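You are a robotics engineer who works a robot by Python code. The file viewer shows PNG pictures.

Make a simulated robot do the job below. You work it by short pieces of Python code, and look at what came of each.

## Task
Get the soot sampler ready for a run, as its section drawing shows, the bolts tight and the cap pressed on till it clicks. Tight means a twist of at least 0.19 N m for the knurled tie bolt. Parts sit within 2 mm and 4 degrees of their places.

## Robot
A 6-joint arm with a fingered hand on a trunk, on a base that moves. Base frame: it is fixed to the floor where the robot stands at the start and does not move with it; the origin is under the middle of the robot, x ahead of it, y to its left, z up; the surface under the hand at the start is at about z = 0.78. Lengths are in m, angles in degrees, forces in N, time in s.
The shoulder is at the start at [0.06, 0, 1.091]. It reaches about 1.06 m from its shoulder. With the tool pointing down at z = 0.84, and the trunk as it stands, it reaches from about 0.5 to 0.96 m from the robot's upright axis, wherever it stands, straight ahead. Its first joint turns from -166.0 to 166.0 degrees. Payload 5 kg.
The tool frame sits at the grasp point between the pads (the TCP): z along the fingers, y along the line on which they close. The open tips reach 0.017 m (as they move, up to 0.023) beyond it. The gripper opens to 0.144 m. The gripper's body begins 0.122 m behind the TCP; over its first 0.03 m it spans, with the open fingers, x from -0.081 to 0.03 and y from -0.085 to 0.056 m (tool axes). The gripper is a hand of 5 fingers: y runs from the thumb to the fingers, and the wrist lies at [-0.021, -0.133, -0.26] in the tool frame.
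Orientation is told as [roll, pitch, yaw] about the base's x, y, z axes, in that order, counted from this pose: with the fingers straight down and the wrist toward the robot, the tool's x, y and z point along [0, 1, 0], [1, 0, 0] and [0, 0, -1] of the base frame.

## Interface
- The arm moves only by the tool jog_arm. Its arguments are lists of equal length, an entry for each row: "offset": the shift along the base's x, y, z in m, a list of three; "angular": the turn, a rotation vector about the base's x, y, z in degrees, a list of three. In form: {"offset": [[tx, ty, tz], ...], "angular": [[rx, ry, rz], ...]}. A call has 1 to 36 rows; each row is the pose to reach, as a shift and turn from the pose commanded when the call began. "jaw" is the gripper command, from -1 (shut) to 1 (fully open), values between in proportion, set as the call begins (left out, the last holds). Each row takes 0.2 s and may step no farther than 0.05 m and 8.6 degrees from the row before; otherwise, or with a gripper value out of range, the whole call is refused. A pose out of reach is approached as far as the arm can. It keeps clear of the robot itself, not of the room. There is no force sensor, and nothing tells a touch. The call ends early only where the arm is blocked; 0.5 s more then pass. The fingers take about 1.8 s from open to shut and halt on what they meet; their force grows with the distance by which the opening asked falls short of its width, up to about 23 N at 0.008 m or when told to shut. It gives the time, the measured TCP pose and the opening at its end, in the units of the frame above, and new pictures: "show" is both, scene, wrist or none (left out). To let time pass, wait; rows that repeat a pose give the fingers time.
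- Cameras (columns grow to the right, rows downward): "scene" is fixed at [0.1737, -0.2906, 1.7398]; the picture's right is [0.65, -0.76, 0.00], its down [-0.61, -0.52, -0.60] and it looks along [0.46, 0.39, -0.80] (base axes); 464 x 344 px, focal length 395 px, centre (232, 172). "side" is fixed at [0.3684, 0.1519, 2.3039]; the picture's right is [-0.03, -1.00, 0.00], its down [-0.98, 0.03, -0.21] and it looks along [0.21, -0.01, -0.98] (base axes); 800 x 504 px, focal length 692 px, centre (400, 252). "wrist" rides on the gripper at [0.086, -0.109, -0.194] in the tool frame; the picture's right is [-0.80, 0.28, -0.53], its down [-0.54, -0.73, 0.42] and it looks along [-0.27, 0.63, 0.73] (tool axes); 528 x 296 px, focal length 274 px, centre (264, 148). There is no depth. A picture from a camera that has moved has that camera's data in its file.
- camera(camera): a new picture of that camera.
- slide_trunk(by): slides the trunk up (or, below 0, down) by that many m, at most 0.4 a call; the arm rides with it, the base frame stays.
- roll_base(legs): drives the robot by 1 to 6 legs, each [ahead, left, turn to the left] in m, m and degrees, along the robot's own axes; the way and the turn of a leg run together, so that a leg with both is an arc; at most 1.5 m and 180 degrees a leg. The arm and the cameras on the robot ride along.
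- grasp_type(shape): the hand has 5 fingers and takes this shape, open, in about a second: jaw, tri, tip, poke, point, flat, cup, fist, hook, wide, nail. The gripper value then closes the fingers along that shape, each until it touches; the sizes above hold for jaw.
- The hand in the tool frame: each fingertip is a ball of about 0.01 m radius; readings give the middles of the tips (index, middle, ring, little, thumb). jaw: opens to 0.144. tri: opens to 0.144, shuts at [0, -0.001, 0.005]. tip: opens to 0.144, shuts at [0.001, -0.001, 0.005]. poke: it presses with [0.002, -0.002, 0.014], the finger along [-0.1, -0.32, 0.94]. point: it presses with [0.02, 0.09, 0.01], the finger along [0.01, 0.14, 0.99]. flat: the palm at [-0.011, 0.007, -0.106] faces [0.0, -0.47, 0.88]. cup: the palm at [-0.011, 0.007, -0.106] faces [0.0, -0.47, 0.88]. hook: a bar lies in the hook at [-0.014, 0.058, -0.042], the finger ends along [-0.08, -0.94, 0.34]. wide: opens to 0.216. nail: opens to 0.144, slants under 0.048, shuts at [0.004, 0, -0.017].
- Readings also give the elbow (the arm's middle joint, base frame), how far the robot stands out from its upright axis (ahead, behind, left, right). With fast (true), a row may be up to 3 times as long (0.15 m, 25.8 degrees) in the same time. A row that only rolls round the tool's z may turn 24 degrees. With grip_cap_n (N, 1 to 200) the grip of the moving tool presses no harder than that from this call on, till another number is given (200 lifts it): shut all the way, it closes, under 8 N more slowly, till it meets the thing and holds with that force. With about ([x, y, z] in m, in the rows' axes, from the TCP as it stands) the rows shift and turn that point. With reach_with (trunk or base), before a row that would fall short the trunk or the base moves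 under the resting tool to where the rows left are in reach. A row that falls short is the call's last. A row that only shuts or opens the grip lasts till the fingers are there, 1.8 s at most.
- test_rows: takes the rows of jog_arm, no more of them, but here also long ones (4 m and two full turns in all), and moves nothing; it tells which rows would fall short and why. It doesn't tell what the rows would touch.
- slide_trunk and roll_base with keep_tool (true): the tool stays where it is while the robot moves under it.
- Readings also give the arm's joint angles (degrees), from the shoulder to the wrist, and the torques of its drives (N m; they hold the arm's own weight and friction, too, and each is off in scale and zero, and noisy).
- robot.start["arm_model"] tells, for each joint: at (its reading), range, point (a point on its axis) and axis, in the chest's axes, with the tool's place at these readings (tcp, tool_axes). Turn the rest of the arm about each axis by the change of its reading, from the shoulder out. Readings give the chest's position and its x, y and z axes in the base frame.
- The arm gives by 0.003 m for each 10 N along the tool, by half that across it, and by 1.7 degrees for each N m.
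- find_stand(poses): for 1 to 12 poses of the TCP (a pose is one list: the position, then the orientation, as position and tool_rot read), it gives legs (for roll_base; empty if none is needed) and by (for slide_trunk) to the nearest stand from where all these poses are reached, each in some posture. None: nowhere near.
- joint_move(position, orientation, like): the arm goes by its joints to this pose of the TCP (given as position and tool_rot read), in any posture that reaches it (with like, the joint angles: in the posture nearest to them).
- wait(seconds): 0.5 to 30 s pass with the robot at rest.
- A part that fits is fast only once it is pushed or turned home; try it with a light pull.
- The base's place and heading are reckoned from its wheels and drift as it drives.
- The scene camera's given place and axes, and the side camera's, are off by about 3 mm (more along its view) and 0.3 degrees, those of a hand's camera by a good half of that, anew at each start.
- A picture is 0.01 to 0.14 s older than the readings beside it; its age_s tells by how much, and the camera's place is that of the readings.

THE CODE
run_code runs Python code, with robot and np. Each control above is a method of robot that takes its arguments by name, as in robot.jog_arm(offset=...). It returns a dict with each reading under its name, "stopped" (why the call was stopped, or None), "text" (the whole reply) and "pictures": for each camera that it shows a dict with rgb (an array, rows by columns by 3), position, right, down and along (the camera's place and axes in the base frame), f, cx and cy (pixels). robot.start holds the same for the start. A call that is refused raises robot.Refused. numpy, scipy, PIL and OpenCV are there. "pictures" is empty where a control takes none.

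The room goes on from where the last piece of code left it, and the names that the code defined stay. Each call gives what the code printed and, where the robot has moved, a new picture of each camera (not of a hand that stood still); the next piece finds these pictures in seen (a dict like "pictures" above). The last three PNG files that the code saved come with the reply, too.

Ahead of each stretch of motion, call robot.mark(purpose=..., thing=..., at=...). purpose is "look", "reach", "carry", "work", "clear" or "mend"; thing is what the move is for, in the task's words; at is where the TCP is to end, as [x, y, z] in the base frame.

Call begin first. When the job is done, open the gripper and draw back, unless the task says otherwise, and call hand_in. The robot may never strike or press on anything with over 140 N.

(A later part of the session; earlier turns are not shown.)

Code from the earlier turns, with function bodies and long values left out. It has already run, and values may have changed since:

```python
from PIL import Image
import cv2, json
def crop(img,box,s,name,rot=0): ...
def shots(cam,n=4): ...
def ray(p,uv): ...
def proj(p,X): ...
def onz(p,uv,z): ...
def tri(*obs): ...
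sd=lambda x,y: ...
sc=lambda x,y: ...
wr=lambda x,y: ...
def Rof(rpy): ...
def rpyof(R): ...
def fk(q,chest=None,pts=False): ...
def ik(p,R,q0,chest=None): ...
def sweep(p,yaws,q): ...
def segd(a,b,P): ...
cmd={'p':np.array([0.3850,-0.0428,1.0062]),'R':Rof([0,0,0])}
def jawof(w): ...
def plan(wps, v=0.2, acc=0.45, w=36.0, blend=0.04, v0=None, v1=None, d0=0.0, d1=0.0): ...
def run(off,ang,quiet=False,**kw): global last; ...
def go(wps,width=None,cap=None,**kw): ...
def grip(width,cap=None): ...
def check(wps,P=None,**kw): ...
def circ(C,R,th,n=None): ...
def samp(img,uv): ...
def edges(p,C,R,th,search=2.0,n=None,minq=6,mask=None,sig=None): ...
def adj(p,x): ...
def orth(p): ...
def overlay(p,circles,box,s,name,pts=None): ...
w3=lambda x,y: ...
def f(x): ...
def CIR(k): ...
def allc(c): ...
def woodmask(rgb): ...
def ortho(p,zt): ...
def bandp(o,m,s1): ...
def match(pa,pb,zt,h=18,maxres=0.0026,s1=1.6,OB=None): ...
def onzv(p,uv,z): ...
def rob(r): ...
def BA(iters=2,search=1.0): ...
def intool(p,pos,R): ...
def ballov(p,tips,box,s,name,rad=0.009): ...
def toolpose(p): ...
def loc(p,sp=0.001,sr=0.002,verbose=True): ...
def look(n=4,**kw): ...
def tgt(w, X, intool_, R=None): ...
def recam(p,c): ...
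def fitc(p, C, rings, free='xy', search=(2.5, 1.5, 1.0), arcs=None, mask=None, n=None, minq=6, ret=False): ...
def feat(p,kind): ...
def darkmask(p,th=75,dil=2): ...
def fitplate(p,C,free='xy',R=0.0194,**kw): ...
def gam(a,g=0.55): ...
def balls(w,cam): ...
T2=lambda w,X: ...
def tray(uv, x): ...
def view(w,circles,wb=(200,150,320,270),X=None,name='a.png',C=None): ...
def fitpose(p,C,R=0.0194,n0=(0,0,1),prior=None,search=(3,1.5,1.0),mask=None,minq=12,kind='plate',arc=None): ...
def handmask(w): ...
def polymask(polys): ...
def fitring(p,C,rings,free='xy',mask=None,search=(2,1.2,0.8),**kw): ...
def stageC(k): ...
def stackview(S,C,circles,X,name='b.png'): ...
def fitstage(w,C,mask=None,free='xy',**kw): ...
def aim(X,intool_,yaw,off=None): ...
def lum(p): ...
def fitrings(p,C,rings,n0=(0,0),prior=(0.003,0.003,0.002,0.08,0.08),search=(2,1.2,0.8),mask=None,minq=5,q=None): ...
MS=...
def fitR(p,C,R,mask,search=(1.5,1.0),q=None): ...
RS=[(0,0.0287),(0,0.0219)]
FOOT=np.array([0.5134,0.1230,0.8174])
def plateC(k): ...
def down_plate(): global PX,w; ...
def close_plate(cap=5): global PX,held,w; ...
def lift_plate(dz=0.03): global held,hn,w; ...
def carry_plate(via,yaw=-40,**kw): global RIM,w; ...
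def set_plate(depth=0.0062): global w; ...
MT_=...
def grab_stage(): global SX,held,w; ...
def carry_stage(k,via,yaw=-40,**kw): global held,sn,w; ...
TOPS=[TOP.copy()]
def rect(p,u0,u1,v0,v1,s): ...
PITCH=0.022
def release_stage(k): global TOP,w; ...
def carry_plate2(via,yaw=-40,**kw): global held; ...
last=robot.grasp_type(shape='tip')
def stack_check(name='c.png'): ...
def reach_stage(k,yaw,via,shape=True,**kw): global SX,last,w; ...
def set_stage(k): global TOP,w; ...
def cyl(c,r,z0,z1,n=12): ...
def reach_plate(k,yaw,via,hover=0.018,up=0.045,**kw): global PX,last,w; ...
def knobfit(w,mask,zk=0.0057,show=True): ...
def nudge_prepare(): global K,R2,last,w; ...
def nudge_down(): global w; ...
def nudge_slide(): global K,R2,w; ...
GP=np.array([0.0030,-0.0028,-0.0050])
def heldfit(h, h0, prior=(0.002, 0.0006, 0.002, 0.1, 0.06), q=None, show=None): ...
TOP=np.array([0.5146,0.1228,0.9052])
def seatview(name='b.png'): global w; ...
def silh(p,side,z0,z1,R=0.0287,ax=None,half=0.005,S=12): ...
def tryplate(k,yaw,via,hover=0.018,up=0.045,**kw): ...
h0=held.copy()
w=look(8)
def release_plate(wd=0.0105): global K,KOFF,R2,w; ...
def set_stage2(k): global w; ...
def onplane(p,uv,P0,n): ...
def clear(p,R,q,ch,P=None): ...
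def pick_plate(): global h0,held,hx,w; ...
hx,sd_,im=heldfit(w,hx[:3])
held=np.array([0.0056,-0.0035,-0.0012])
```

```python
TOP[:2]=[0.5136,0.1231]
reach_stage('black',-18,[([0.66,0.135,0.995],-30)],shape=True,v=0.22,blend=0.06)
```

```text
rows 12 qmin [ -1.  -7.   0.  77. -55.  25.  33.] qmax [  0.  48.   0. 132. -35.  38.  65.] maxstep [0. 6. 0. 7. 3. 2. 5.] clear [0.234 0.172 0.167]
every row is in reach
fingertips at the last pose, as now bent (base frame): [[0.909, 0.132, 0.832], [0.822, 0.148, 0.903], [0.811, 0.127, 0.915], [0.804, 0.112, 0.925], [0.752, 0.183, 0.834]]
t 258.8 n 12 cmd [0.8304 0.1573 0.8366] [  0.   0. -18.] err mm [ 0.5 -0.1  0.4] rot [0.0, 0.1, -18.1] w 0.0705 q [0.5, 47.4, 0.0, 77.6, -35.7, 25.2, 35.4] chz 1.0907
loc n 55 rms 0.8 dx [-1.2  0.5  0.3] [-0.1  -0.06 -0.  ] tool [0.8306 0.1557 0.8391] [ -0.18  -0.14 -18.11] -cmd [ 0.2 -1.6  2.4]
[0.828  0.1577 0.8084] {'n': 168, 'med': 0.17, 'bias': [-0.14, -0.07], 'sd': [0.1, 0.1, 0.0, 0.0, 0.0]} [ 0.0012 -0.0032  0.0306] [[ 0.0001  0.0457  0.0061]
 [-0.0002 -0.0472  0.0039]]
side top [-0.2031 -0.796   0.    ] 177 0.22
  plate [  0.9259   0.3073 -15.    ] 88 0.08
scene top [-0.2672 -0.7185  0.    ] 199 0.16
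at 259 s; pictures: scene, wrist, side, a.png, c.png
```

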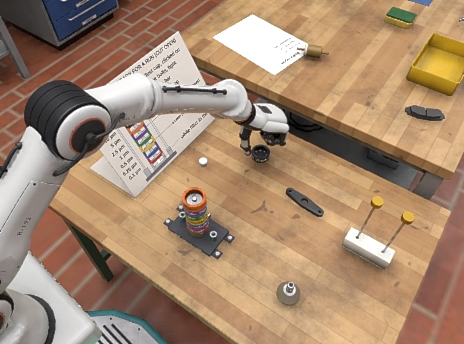

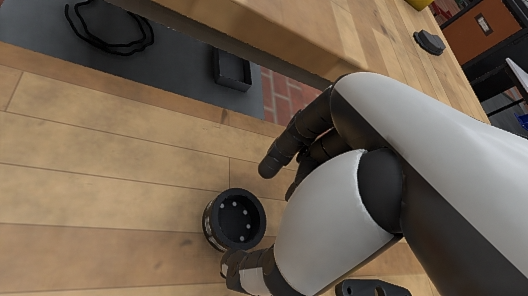

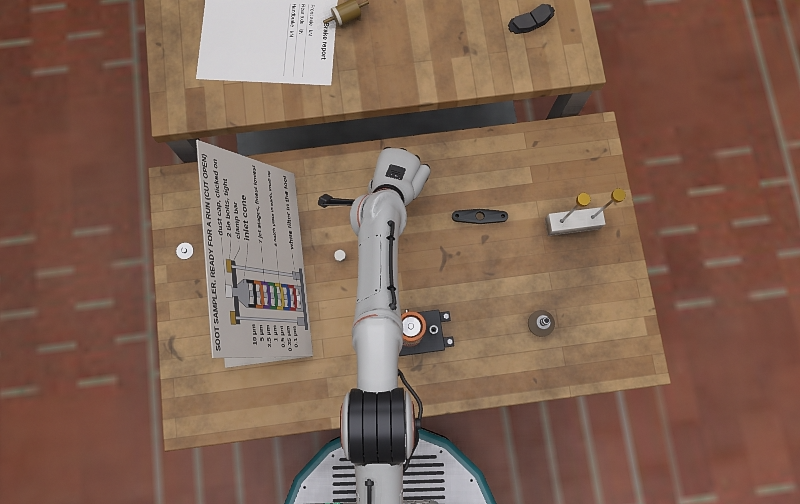

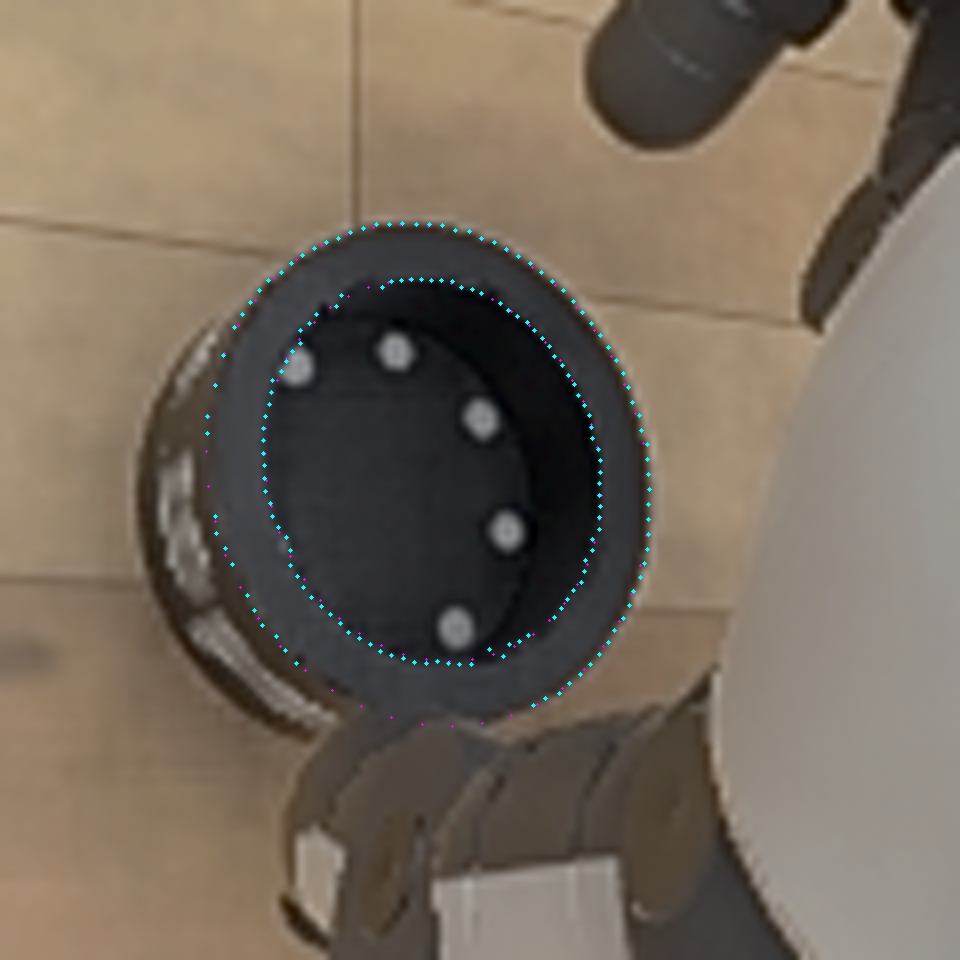

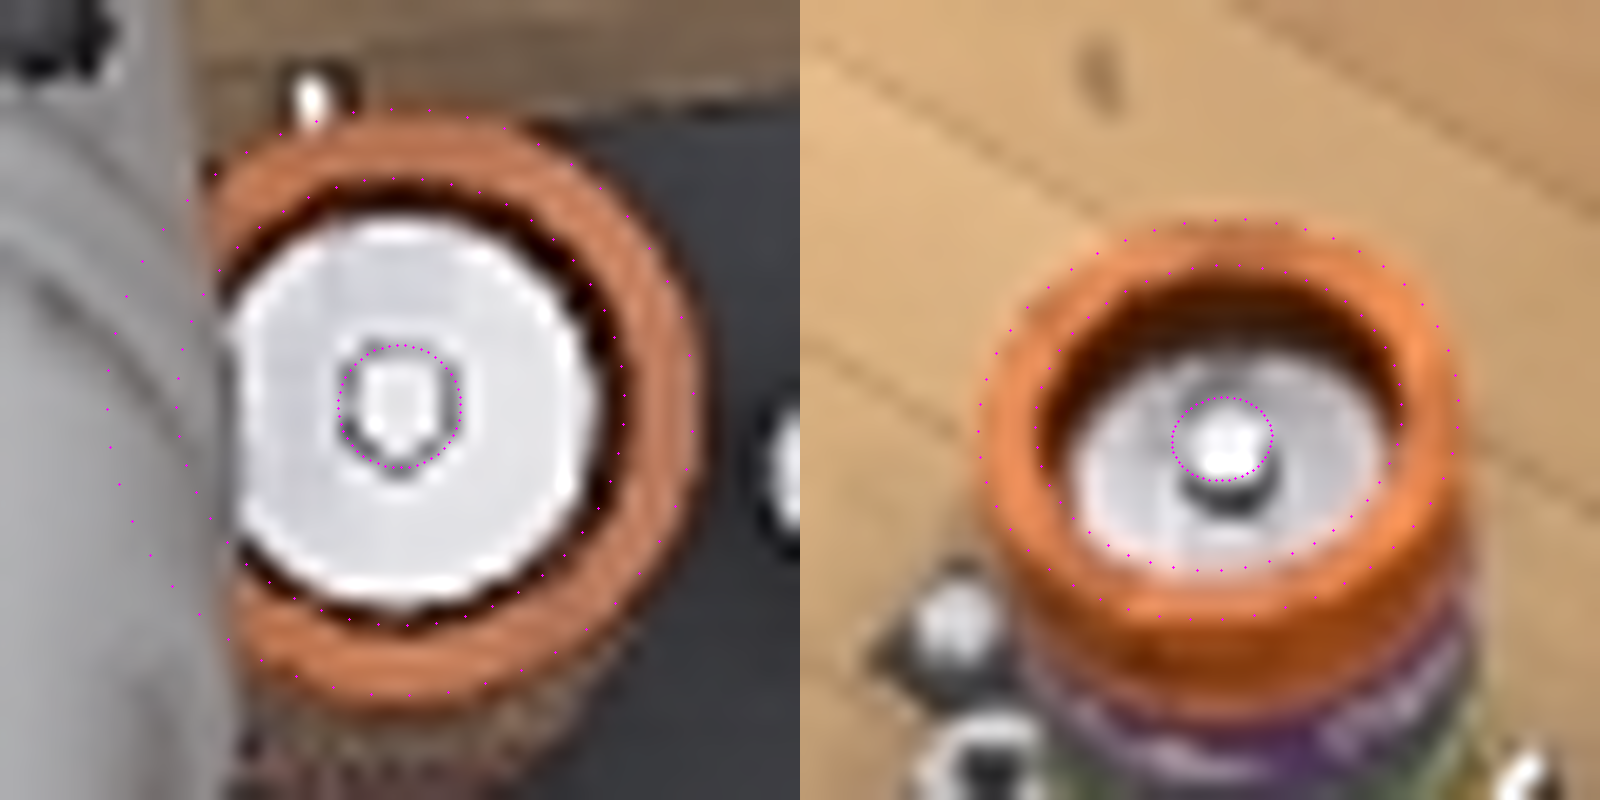

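```python
if grab_stage():
    z=TOP[2]+0.047
    carry_stage('black',[(cmd['p']+[-0.012,0.0,0.08],None),([0.62,0.133,z+0.006],-35),([0.5155,0.1225,z],-40)],v=0.2,acc=0.35,blend=0.05)
```

```text
t 259.9 n 4 cmd [0.8303 0.1578 0.803 ] [  0.   0. -18.] err mm [ 1.2  0.  -1.1] rot [0.0, 0.1, -18.2] w 0.0705 q [0.5, 50.6, 0.0, 77.3, -38.9, 22.4, 40.4] chz 1.0907
t 262.2 n 1 cmd [0.8303 0.1578 0.803 ] [  0.   0. -18.] err mm [ 0.8  0.3 -1.1] rot [0.0, 0.1, -18.1] w 0.0517 q [0.4, 50.5, 0.0, 77.5, -39.2, 22.3, 40.8] chz 1.0906
tips [0.0002, 0.0351, 0.0053] [0.0005, -0.0373, 0.004]
loc n 37 rms 0.92 dx [-1.4 -0.6  0.2] [-0.01 -0.14 -0.05] tool [0.8305 0.156  0.8041] [  0.02  -0.24 -18.13] -cmd [ 0.2 -1.8  1.1]
[0.8276 0.1578 0.8084] [-0.38   -0.7015] {'n': 137, 'med': 0.17, 'bias': [0.03, 0.07], 'sd': [0.1, 0.1, 0.0, 0.3, 0.3]} [ 0.0008 -0.0032 -0.0044]
rows 14 qmin [ -1.  -8.   0.  78. -56.  23.  34.] qmax [  0.  50.   0. 133. -35.  41.  66.] maxstep [0. 6. 0. 7. 4. 3. 5.] clear [0.219 0.158 0.156]
every row is in reach
fingertips at the last pose, as now bent (base frame): [[0.543, 0.099, 0.971], [0.506, 0.115, 1.06], [0.487, 0.099, 1.069], [0.477, 0.087, 1.077], [0.487, 0.146, 0.973]]
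t 265.4 n 14 cmd [0.5159 0.1219 0.9771] [  0.   0. -40.] err mm [-0.7 -0.2  0.7] rot [-0.2, 0.0, -40.0] w 0.0517 q [-1.3, -7.2, 0.0, 133.0, -56.1, 39.0, 65.8] chz 1.091
loc n 414 rms 0.76 dx [-0.4 -0.4  0.9] [-0.18 -0.02 -0.11] tool [0.5158 0.1198 0.9791] [ -0.43  -0.14 -40.05] -cmd [-0.1 -2.1  2. ]
held [ 0.0008 -0.0032 -0.0044] was [ 0.0008 -0.0032 -0.0044] [-0.7358 -1.0277] {'n': 135, 'med': 0.2, 'bias': [0.05, 0.05], 'sd': [0.1, 0.1, 0.0, 0.4, 0.2]}
rim [0.5137 0.1223 0.9492] {'n': 21, 'med': 0.29, 'bias': [0.18], 'sd': [0.3, 0.1, 0.0, 0.0, 0.0]} spigot off [ 0.5295 -0.1506  8.2536]
at 265 s; pictures: scene, wrist, side, b.png, a.png
```

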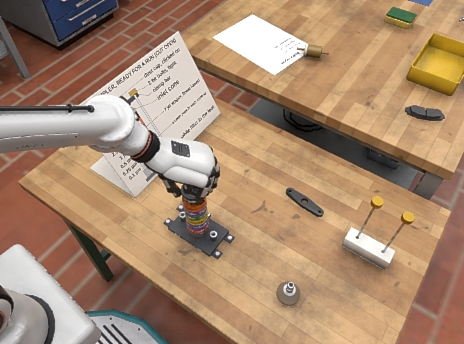

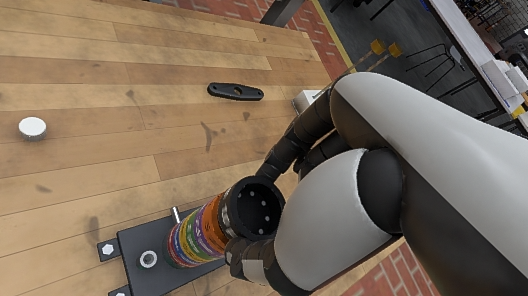

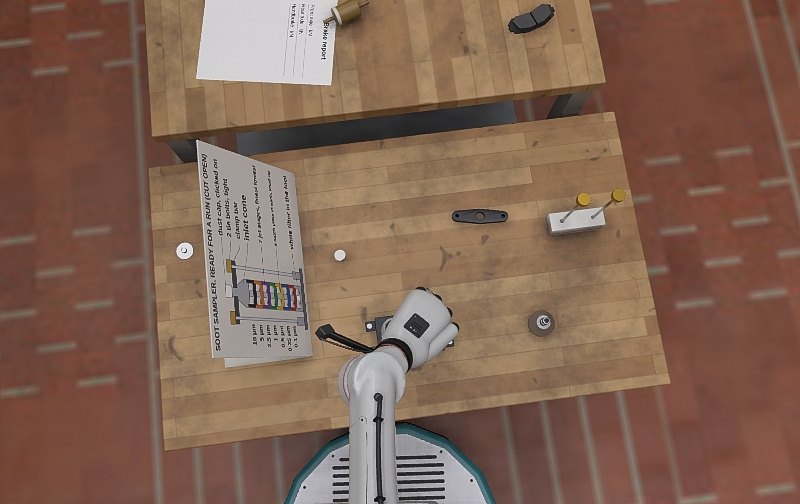

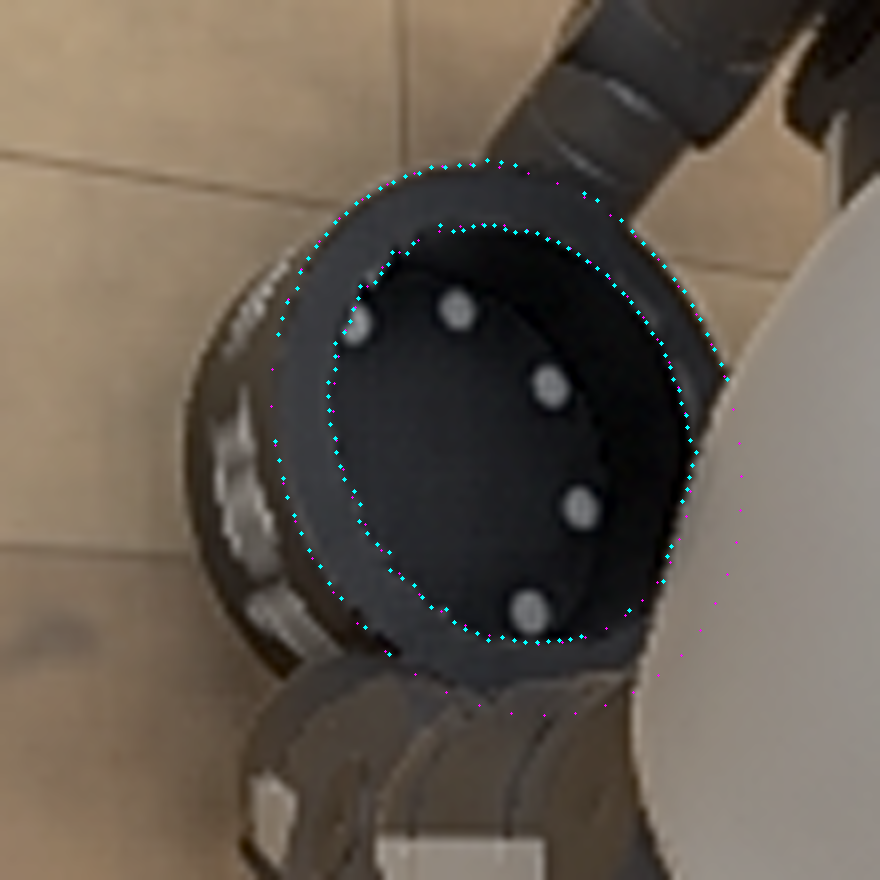

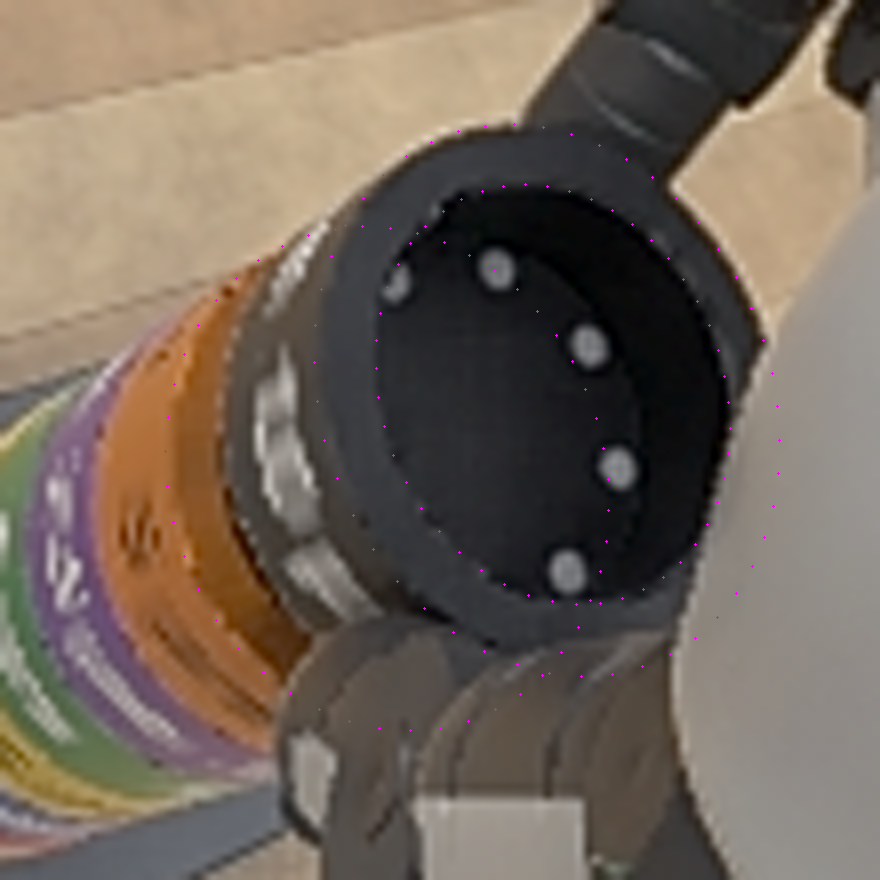

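```python
X,sn,info=fitrings(w,w['tp']+w['tR']@np.array([0.0007,-0.0027,-0.0035]),RS,mask=MS,prior=(0.003,0.003,1e-5,0.08,0.08));held=T2(w,X);print(held,np.degrees(sn[:2]),info)
TOP[:2]=[0.5136,0.1229]
if set_stage2('black'):
    TOP[:2]=(w['tp']+w['tR']@held)[:2]
    release_stage('black')
```

```text
[ 0.0004 -0.0028 -0.0035] [-1.0089 -0.5949] {'n': 131, 'med': 0.17, 'bias': [-0.0, 0.06], 'sd': [0.1, 0.1, 0.0, 0.4, 0.2]}
t 267.2 n 8 cmd [0.5148 0.1228 0.9656] [  0.   0. -40.] err mm [-0.1 -1.6  1.4] rot [-0.3, 0.1, -40.0] w 0.0516 q [-1.5, -6.1, 0.0, 133.7, -57.8, 37.8, 68.6] chz 1.091
[0.0002, 0.0351, 0.0053] [0.0005, -0.0373, 0.004] [0.16, -15.01, -1.77, -15.75, -0.88, -0.93, -0.08] [0.69, -14.49, -1.78, -17.18, -1.03, -0.79, -0.13]
loc n 418 rms 0.79 dx [ 0.6 -0.6 -0.1] [-0.34  0.03 -0.05] tool [0.5153 0.121  0.9683] [ -0.45  -0.09 -40.07] -cmd [ 0.5 -1.9  2.8]
set [-0.3005 -0.3578] 22.681378800532336 [-2.9004 -2.1178] {'n': 133, 'med': 0.2, 'bias': [-0.06, 0.05], 'sd': [0.1, 0.3, 0.4, 0.4, 0.3]} [-0.0001 -0.0028 -0.0035]
at 267 s; pictures: scene, wrist, side, b.png
```

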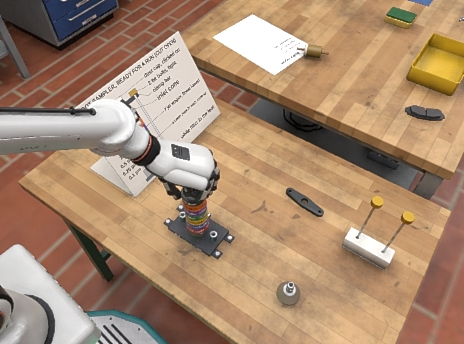

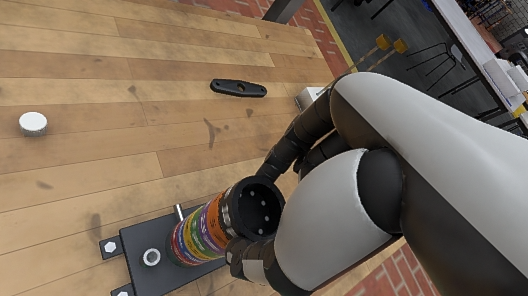

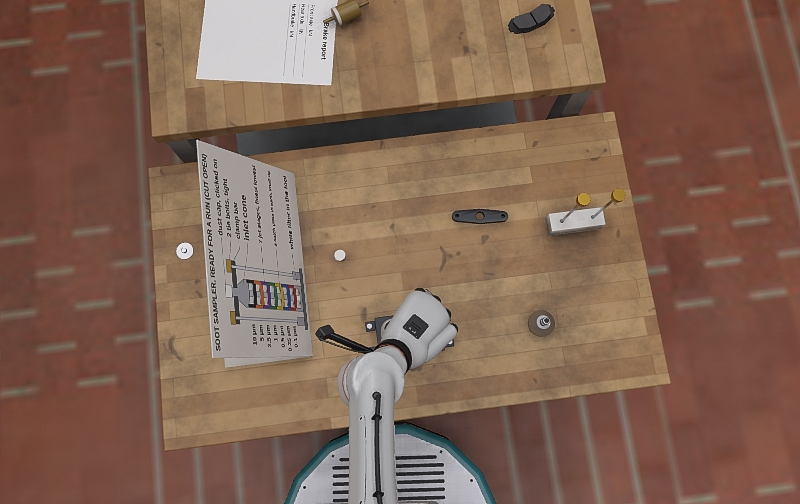

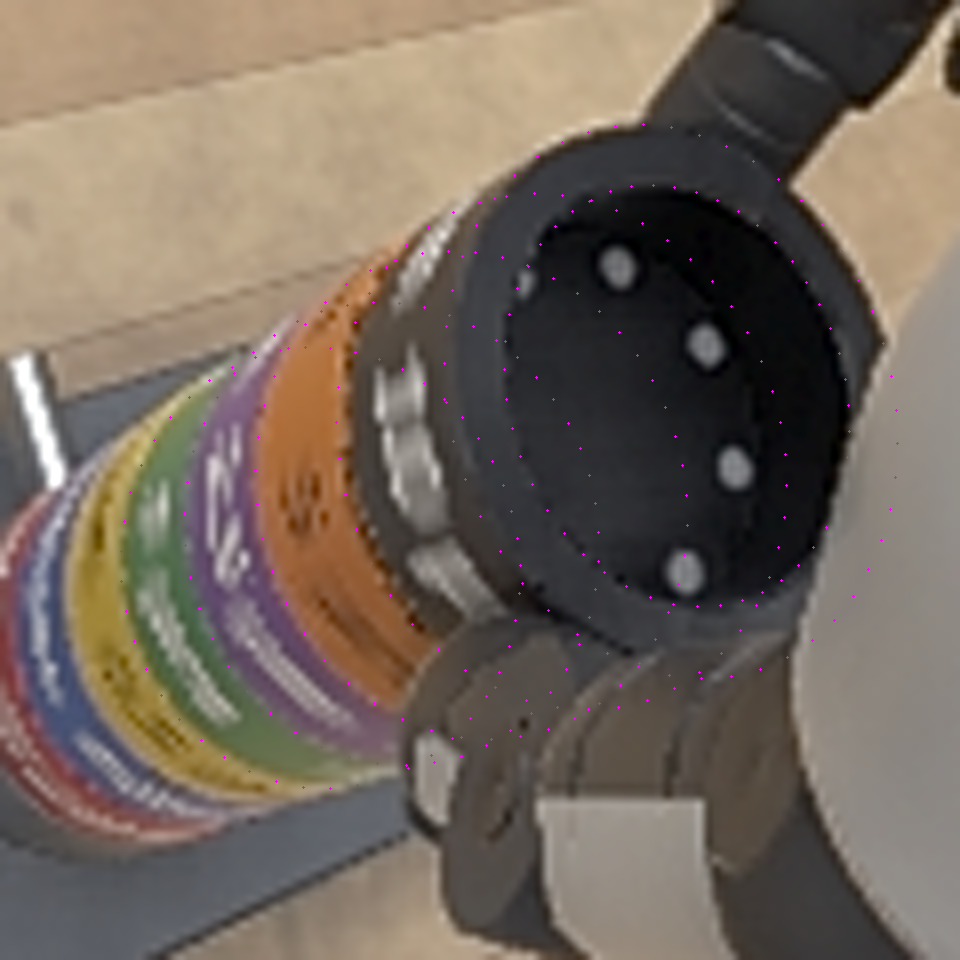

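```python
robot.mark(purpose='clear',thing='black jet stage',at=[0.515,0.123,1.004])
grip(0.068)
w=look(6)
X,n,info=fitrings(w,TOP+[0,0,PITCH],RS,mask=MS,prior=(0.0006,0.0006,0.003,0.08,0.08));print('set',(X-FOOT)[:2]*1e3,(X-TOP)[2]*1e3,np.degrees(n[:2]),info,T2(w,X))
wg=dict(w);wg['rgb']=gam(w['rgb'],0.6)
overlay(wg,[(X,0.0287,n),(X,0.0219,n)]+[(np.r_[FOOT[:2],TOP[2]-PITCH*i],0.0287) for i in range(4)],(175,160,295,280),8,'b.png')
```

```text
t 269.3 n 1 cmd [0.5148 0.1228 0.9656] [  0.   0. -40.] err mm [ 1.4 -0.5  0.3] rot [-0.3, 0.1, -40.0] w 0.0667 q [-1.5, -6.0, 0.0, 133.8, -58.0, 37.7, 68.9] chz 1.091
tips [0.0002, 0.044, 0.0061] [0.0003, -0.0457, 0.0035]
loc n 415 rms 0.76 dx [-1.2 -0.9 -0.3] [-0.27  0.02 -0.1 ] tool [0.5155 0.1211 0.9673] [ -0.47  -0.1  -40.07] -cmd [ 0.7 -1.8  1.7]
set [0.1068 0.0056] 20.835683557520078 [-0.2965  0.5523] {'n': 139, 'med': 0.15, 'bias': [0.03, 0.02], 'sd': [0.1, 0.3, 0.4, 0.4, 0.3]} [ 0.0002 -0.0027 -0.0028]
at 269 s; pictures: scene, wrist, side, b.png
```

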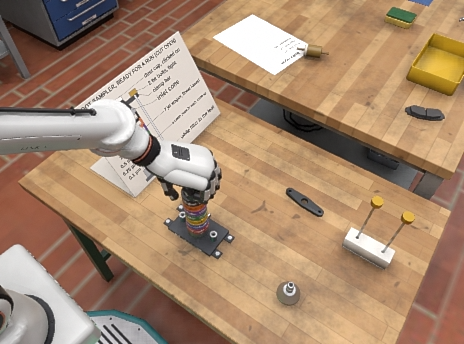

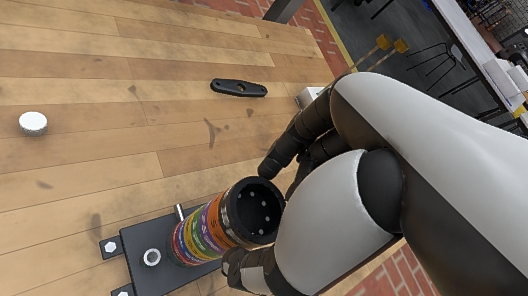

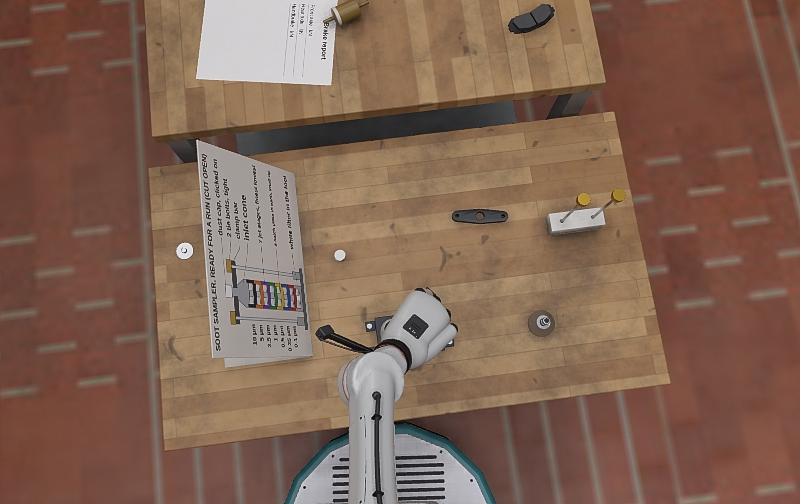

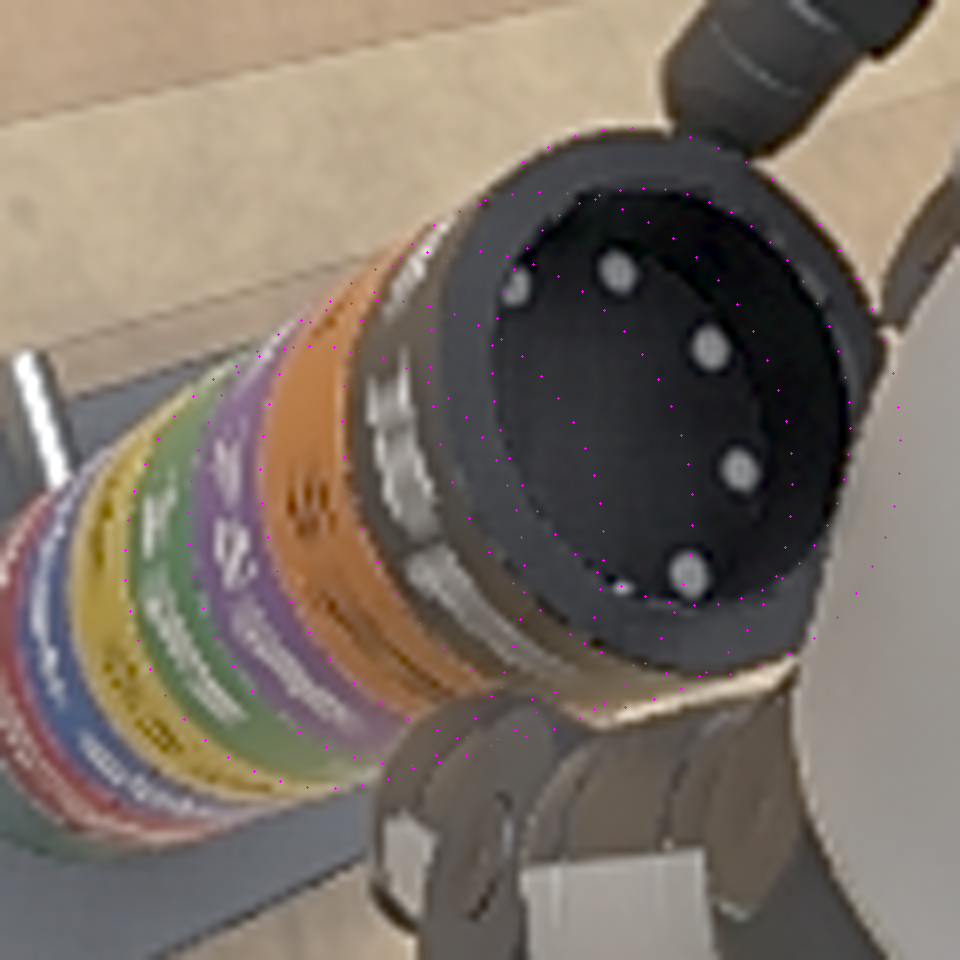

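```python
go([(cmd['p']+[0,0,0.038],None)],v=0.1)
w=look(6)
X,n,info=fitrings(w,TOP+[0,0,PITCH],RS,mask=MT_,prior=(0.0008,0.0008,0.003,0.08,0.08));print('free z',X,np.degrees(n[:2]),info)
for z in(0.9700,0.9712):
    X,n,info=fitrings(w,np.r_[TOP[:2],z],RS,mask=MT_,prior=(0.003,0.003,1e-5,1e-4,1e-4));print('fixed z',X,info)
X=plateC('B3')
for yaw in(-5,-12,-20):
    p=aim(X,[GP[0],GP[1],0.018],yaw)
    via=[([0.585,0.33,1.11],-28),([0.69,0.675,1.125],yaw),([0.705,0.66,0.92],yaw)]
    print(yaw);check(via+[(p+[0,0,0.04],yaw),(p,yaw),(p-[0,0,0.023],yaw)],v=0.25,blend=0.1,acc=0.4)
```

```text
t 270.3 n 3 cmd [0.5148 0.1228 1.0036] [  0.   0. -40.] err mm [1.7 1.8 0.6] rot [-0.2, 0.0, -40.0] w 0.0667 q [-1.7, -9.5, 0.0, 131.1, -53.2, 42.9, 60.1] chz 1.0909
loc n 424 rms 0.78 dx [-0.6 -0.4 -1.3] [-0.19  0.03  0.02] tool [0.5154 0.1225 1.0055] [ -0.43  -0.13 -40.07] -cmd [ 0.6 -0.3  2. ]
free z [0.5133 0.1235 0.9708] [-0.1019  1.0919] {'n': 165, 'med': 0.16, 'bias': [-0.06, 0.05], 'sd': [0.1, 0.3, 0.5, 0.5, 0.4]}
fixed z [0.5135 0.1228 0.97  ] {'n': 161, 'med': 0.2, 'bias': [-0.26, -0.05], 'sd': [0.1, 0.1, 0.0, 0.0, 0.0]}
fixed z [0.5133 0.1236 0.9712] {'n': 167, 'med': 0.19, 'bias': [-0.07, 0.04], 'sd': [0.1, 0.1, 0.0, 0.0, 0.0]}
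-5
rows 22 qmin [-43.  -9.   0.  46. -56.  41.  34.] qmax [ -3.  59.   0. 131. -50.  78.  67.] maxstep [ 5.  8.  0. 11.  2.  7.  6.] clear [0.021 0.187 0.022]
every row is in reach
fingertips at the last pose, as now bent (base frame): [[0.76, 0.616, 0.772], [0.71, 0.608, 0.845], [0.703, 0.585, 0.856], [0.699, 0.57, 0.866], [0.671, 0.624, 0.774]]
-12
rows 22 qmin [-44.  -9.   0.  40. -58.  43.  37.] qmax [ -3.  61.   0. 131. -53.  85.  70.] maxstep [ 5.  9.  0. 13.  1.  7.  6.] clear [0.028 0.197 0.022]
every row is in reach
fingertips at the last pose, as now bent (base frame): [[0.758, 0.61, 0.772], [0.708, 0.609, 0.845], [0.698, 0.586, 0.856], [0.693, 0.572, 0.866], [0.671, 0.629, 0.774]]
-20
rows 22 qmin [-45.  -9.   0.  30. -62.  43.  38.] qmax [ -3.  63.   0. 131. -53.  95.  73.] maxstep [ 5. 10.  0. 15.  2.  8.  7.] clear [0.033 0.206 0.02 ]
every row is in reach
fingertips at the last pose, as now bent (base frame): [[0.756, 0.604, 0.772], [0.706, 0.61, 0.845], [0.693, 0.589, 0.856], [0.686, 0.575, 0.866], [0.673, 0.634, 0.774]]
at 270 s; pictures: scene, wrist, side
```

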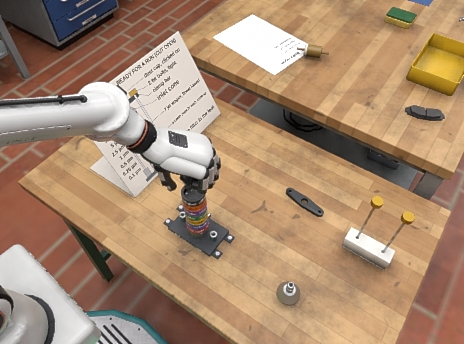

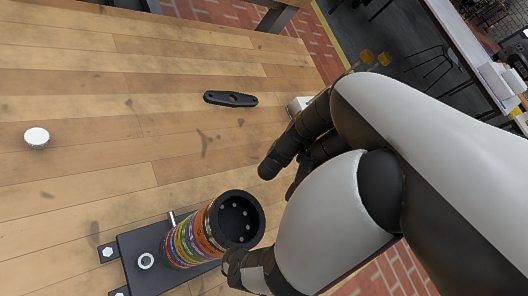

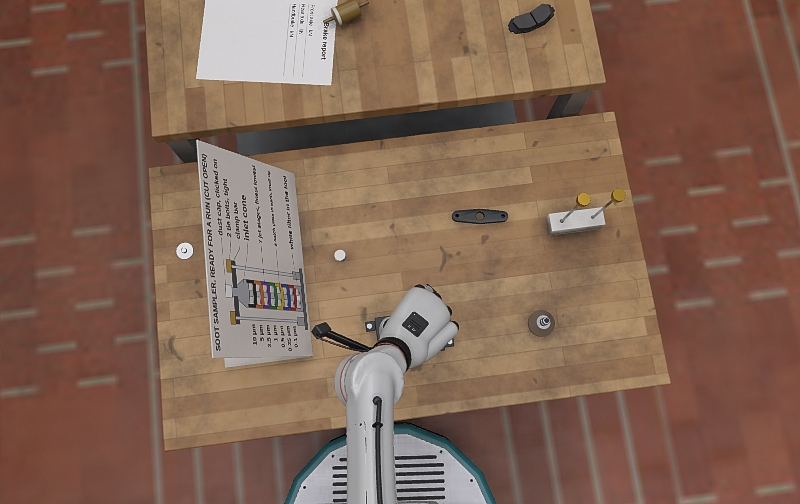

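```python
TOP=np.array([0.5134,0.1232,0.9706]);TOPS.append((TOP.copy(),w))
yaw=-14
reach_plate('B3',yaw,[([0.585,0.33,1.11],-28),([0.685,0.675,1.125],yaw),([0.705,0.66,0.92],yaw)],up=0.04,v=0.22,blend=0.1,acc=0.35)
```

```text
rows 24 qmin [-44.  -9.   0.  40. -58.  43.  38.] qmax [ -2.  59.   0. 131. -53.  87.  69.] maxstep [ 4.  8.  0. 11.  1.  6.  5.] clear [0.043 0.197 0.022]
every row is in reach
fingertips at the last pose, as now bent (base frame): [[0.758, 0.609, 0.795], [0.708, 0.609, 0.868], [0.697, 0.587, 0.879], [0.691, 0.573, 0.889], [0.672, 0.63, 0.797]]
t 277.3 n 24 cmd [0.7148 0.6194 0.8008] [  0.   0. -14.] err mm [ 0.1 -0.7  0.5] rot [0.0, -0.1, -14.1] w 0.0177 q [-40.1, 58.4, 0.0, 63.2, -58.4, 51.4, 69.9] chz 1.0912
loc n 23 rms 0.71 dx [-0.3 -1.2  0. ] [-0.1  -0.05 -0.03] tool [0.7155 0.6162 0.8024] [ -0.22  -0.27 -14.09] -cmd [ 0.7 -3.1  1.6]
[0.7129 0.6211 0.7846] (47, 0.16) [ 0.0042 -0.0038  0.0177] [[ 0.0041  0.0191 -0.0158]
 [ 0.0029 -0.0202 -0.0185]]
at 277 s; pictures: scene, wrist, side, a.png
```

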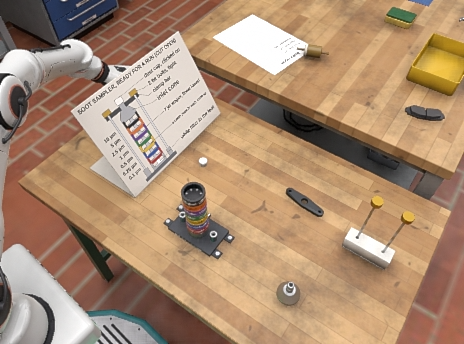

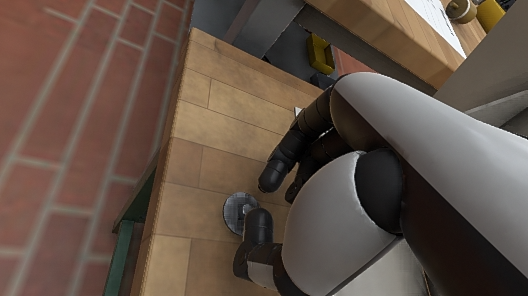

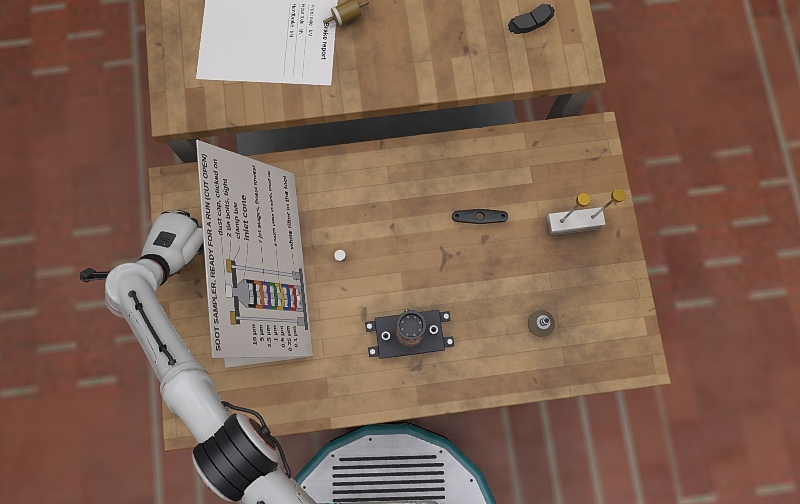

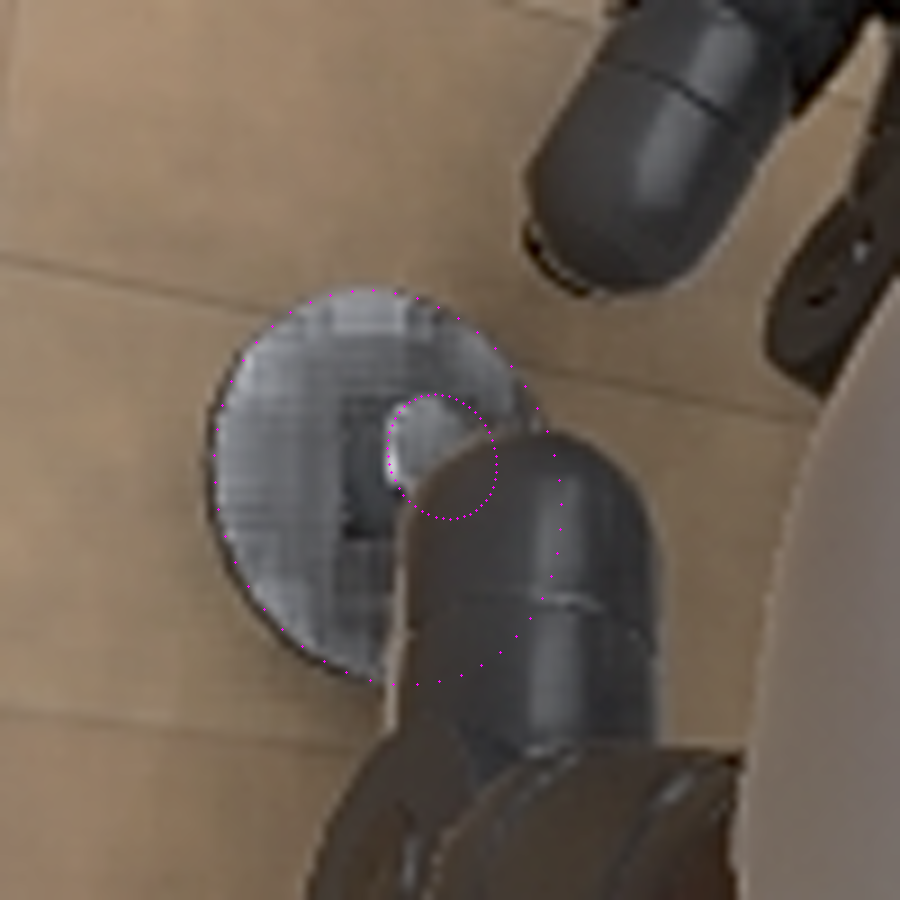

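```python
SF=recam(shots('side',16),'S');CF=recam(shots('scene',16),'C')
pick_plate()
```

```text
t 279.0 n 7 cmd [0.7142 0.6206 0.7781] [  0.   0. -14.] err mm [ 1.4  0.6 -0.4] rot [-0.1, -0.1, -14.1] w 0.0177 q [-40.3, 60.7, 0.0, 62.2, -59.1, 50.3, 71.7] chz 1.0912
[0.0041, 0.0191, -0.0158] [0.0029, -0.0202, -0.0185] [0.7, -38.08, -1.8, -16.02, -1.28, -0.65, -0.14] [0.78, -37.78, -1.78, -15.94, -1.27, -0.73, -0.2]
loc n 20 rms 0.74 dx [-0.9 -1.2  0.3] [-0.09 -0.01 -0.09] tool [0.7155 0.6183 0.7795] [ -0.29  -0.34 -14.08] -cmd [ 1.3 -2.3  1.5]
[0.7128 0.6214 0.7846] (25, 0.07) [ 0.0023 -0.0033 -0.0051]
d [-0.7466 -0.5189 -0.1051]
t 279.9 n 1 cmd [0.7142 0.6206 0.7781] [  0.   0. -14.] err mm [1.4 0.5 0. ] rot [0.0, -0.1, -14.1] w 0.0079 q [-40.3, 60.7, 0.0, 62.2, -59.1, 50.3, 71.7] chz 1.0912
tips [0.0042, 0.0132, -0.0158] [0.0032, -0.0168, -0.0176]
loc n 21 rms 0.75 dx [-0.8 -1.2  0.5] [-0.1  -0.03 -0.08] tool [0.7156 0.6183 0.78  ] [ -0.27  -0.37 -14.1 ] -cmd [ 1.4 -2.4  2. ]
[0.7125 0.6214 0.7846] (25, 0.08) [ 0.0023 -0.0037 -0.0046] [0.24, -37.32, -1.79, -15.97, -1.27, -0.59, -0.14]
t 281.1 n 4 cmd [0.7142 0.6206 0.8081] [  0.   0. -14.] err mm [ 0.1  0.1 -0.6] rot [0.0, -0.1, -14.1] w 0.0064 q [-40.3, 57.8, 0.0, 63.1, -58.2, 52.0, 69.2] chz 1.0911
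[0.0048, 0.012, -0.0165] [0.0024, -0.0148, -0.0185]
loc n 22 rms 0.66 dx [-0.  -1.4  0.5] [-0.11 -0.07 -0.03] tool [0.7144 0.6184 0.8095] [ -0.22  -0.31 -14.1 ] -cmd [ 0.2 -2.2  1.4]
[ 0.0019 -0.0038 -0.0031] [2.0431 1.1545] [0.0003 0.0005 0.0008 0.0113 0.0145]
at 281 s; pictures: scene, wrist, side, b.png, a.png, c.png
```

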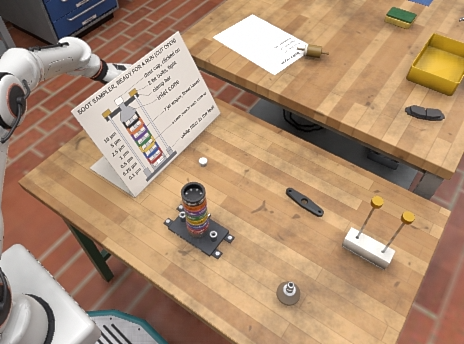

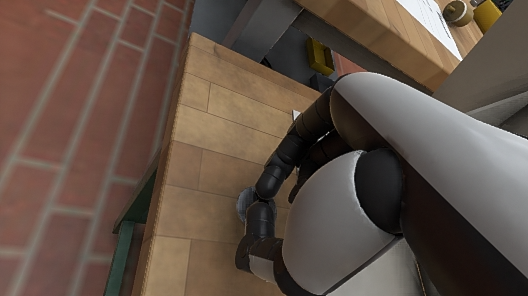

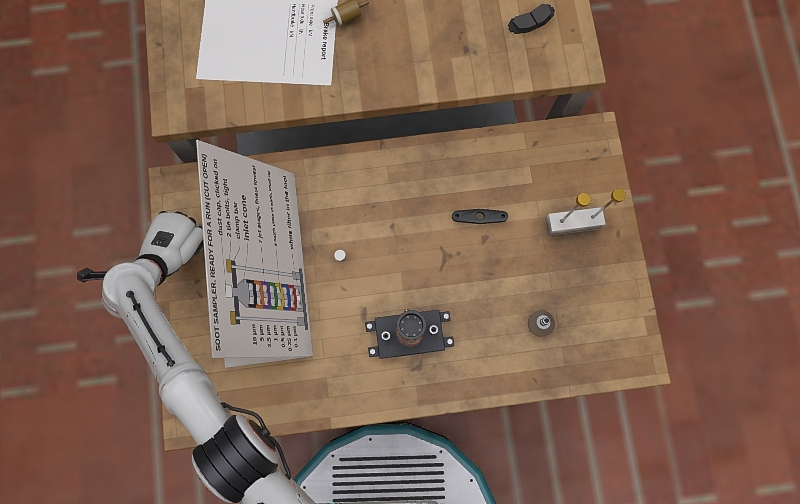

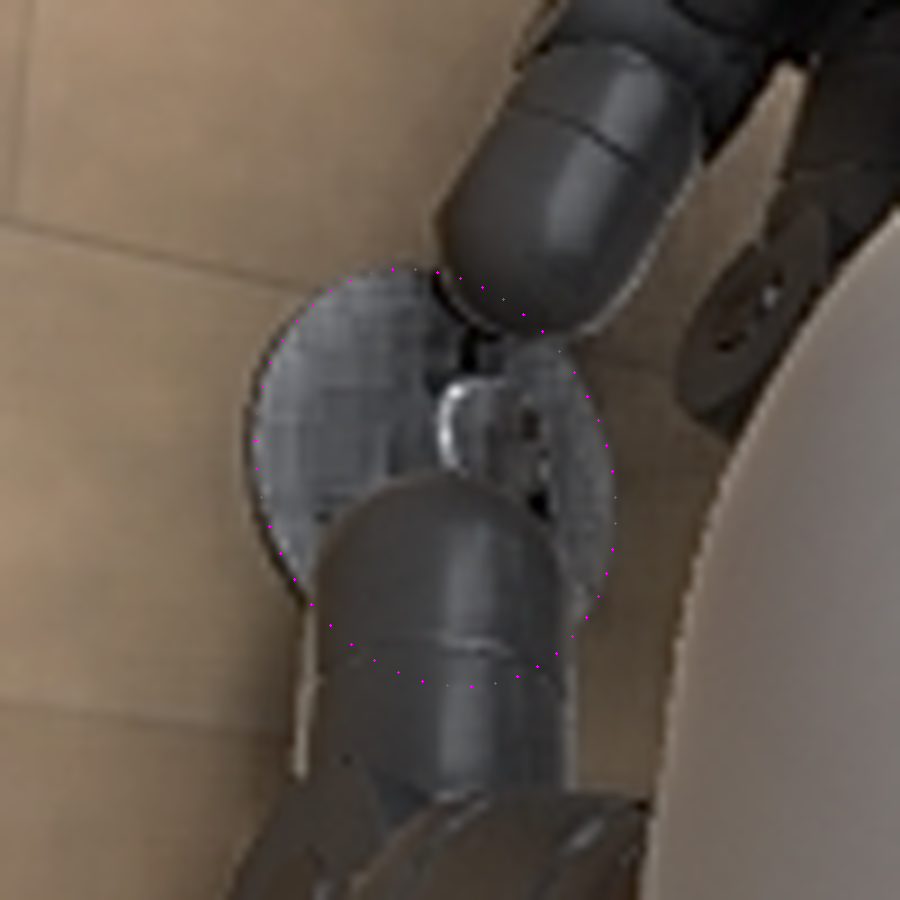

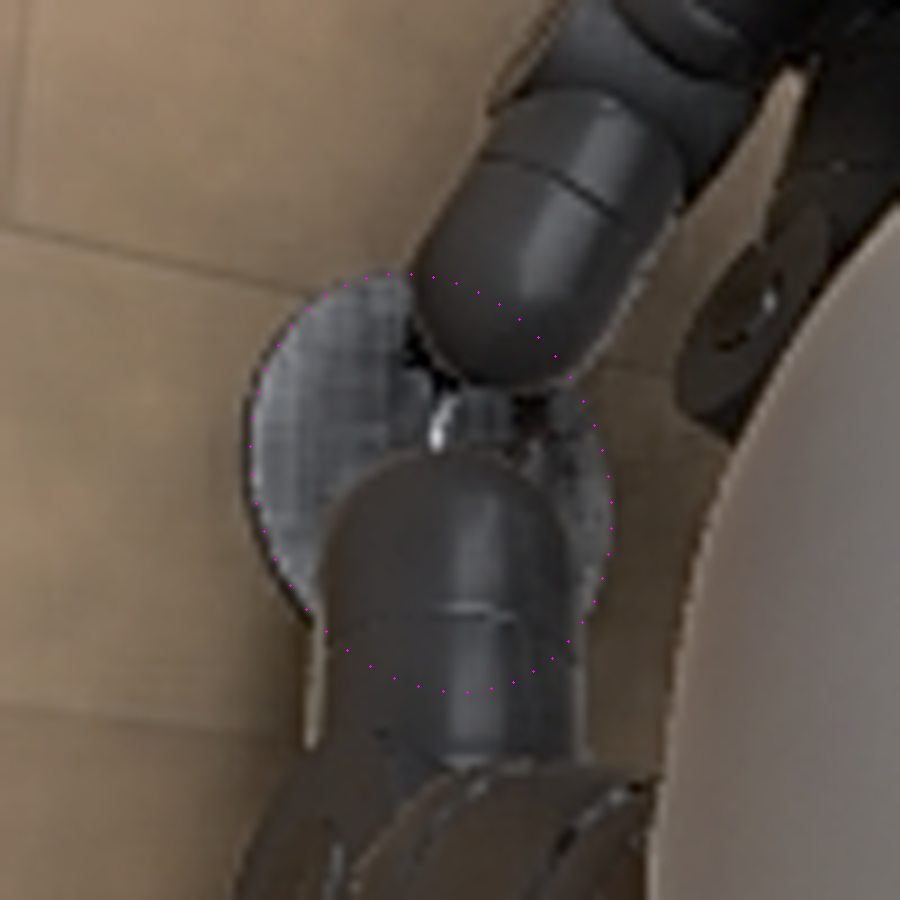

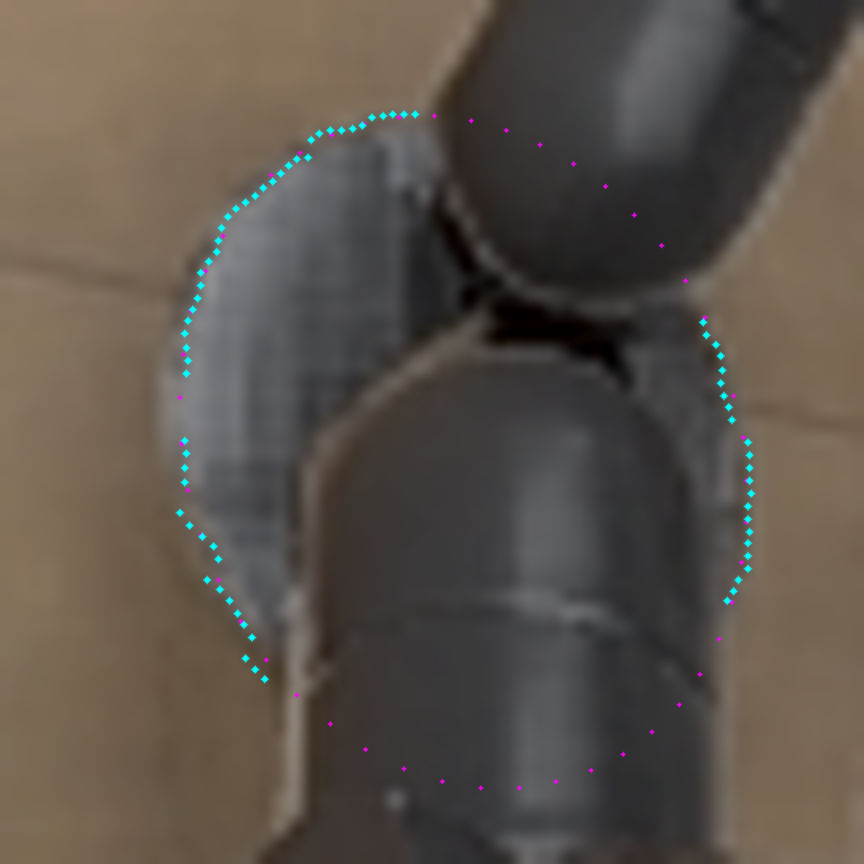

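```python
held=np.array([0.0026,-0.0037,-0.003])
carry_plate([([0.705,0.66,0.92],-14),([0.685,0.675,1.125],-14),([0.575,0.31,1.115],-28),([0.5150,0.1215,TOP[2]+0.052],-40)],v=0.21,acc=0.3,blend=0.09)
hx,sd_,im=heldfit(w,hx[:3]);print(hx[:3],np.degrees(hx[3:]),sd_);Image.fromarray(cv2.resize(im,None,fx=1.6,fy=1.6)).save('b.png')
```

```text
rows 26 qmin [-44. -11.   0.  41. -58.  38.  38.] qmax [ -1.  58.   0. 133. -51.  87.  68.] maxstep [ 4.  8.  0. 11.  2.  6.  5.] clear [0.054 0.202 0.03 ]
every row is in reach
fingertips at the last pose, as now bent (base frame): [[0.528, 0.116, 0.994], [0.504, 0.114, 1.053], [0.486, 0.099, 1.064], [0.474, 0.087, 1.072], [0.506, 0.132, 0.996]]
t 287.4 n 26 cmd [0.5149 0.1203 0.9779] [  0.   0. -40.] err mm [ 0.9 -0.5  0.6] rot [-0.2, -0.1, -39.8] w 0.0058 q [-0.9, -7.4, 0.0, 133.1, -55.7, 38.6, 65.1] chz 1.0902
[0.0048, 0.012, -0.0165] [0.0024, -0.0148, -0.0185]
loc n 419 rms 0.77 dx [ 0.9 -0.8 -0.1] [-0.21  0.03 -0.  ] tool [0.5152 0.1179 0.98  ] [ -0.36  -0.14 -39.83] -cmd [ 0.4 -2.4  2.1]
rim [0.5135 0.1233 0.9706] {'n': 70, 'med': 0.2, 'bias': [0.18, -0.31], 'sd': [0.1, 0.1, 0.0, 0.0, 0.0]}
plate [0.5141 0.1223 0.983 ] off [ 0.5975 -1.0636 12.3908]
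[ 0.0023 -0.004  -0.0032] [-3.0516 -2.9197] [0.0003 0.0005 0.0008 0.0107 0.013 ]
at 287 s; pictures: scene, wrist, side, a.png, b.png
```

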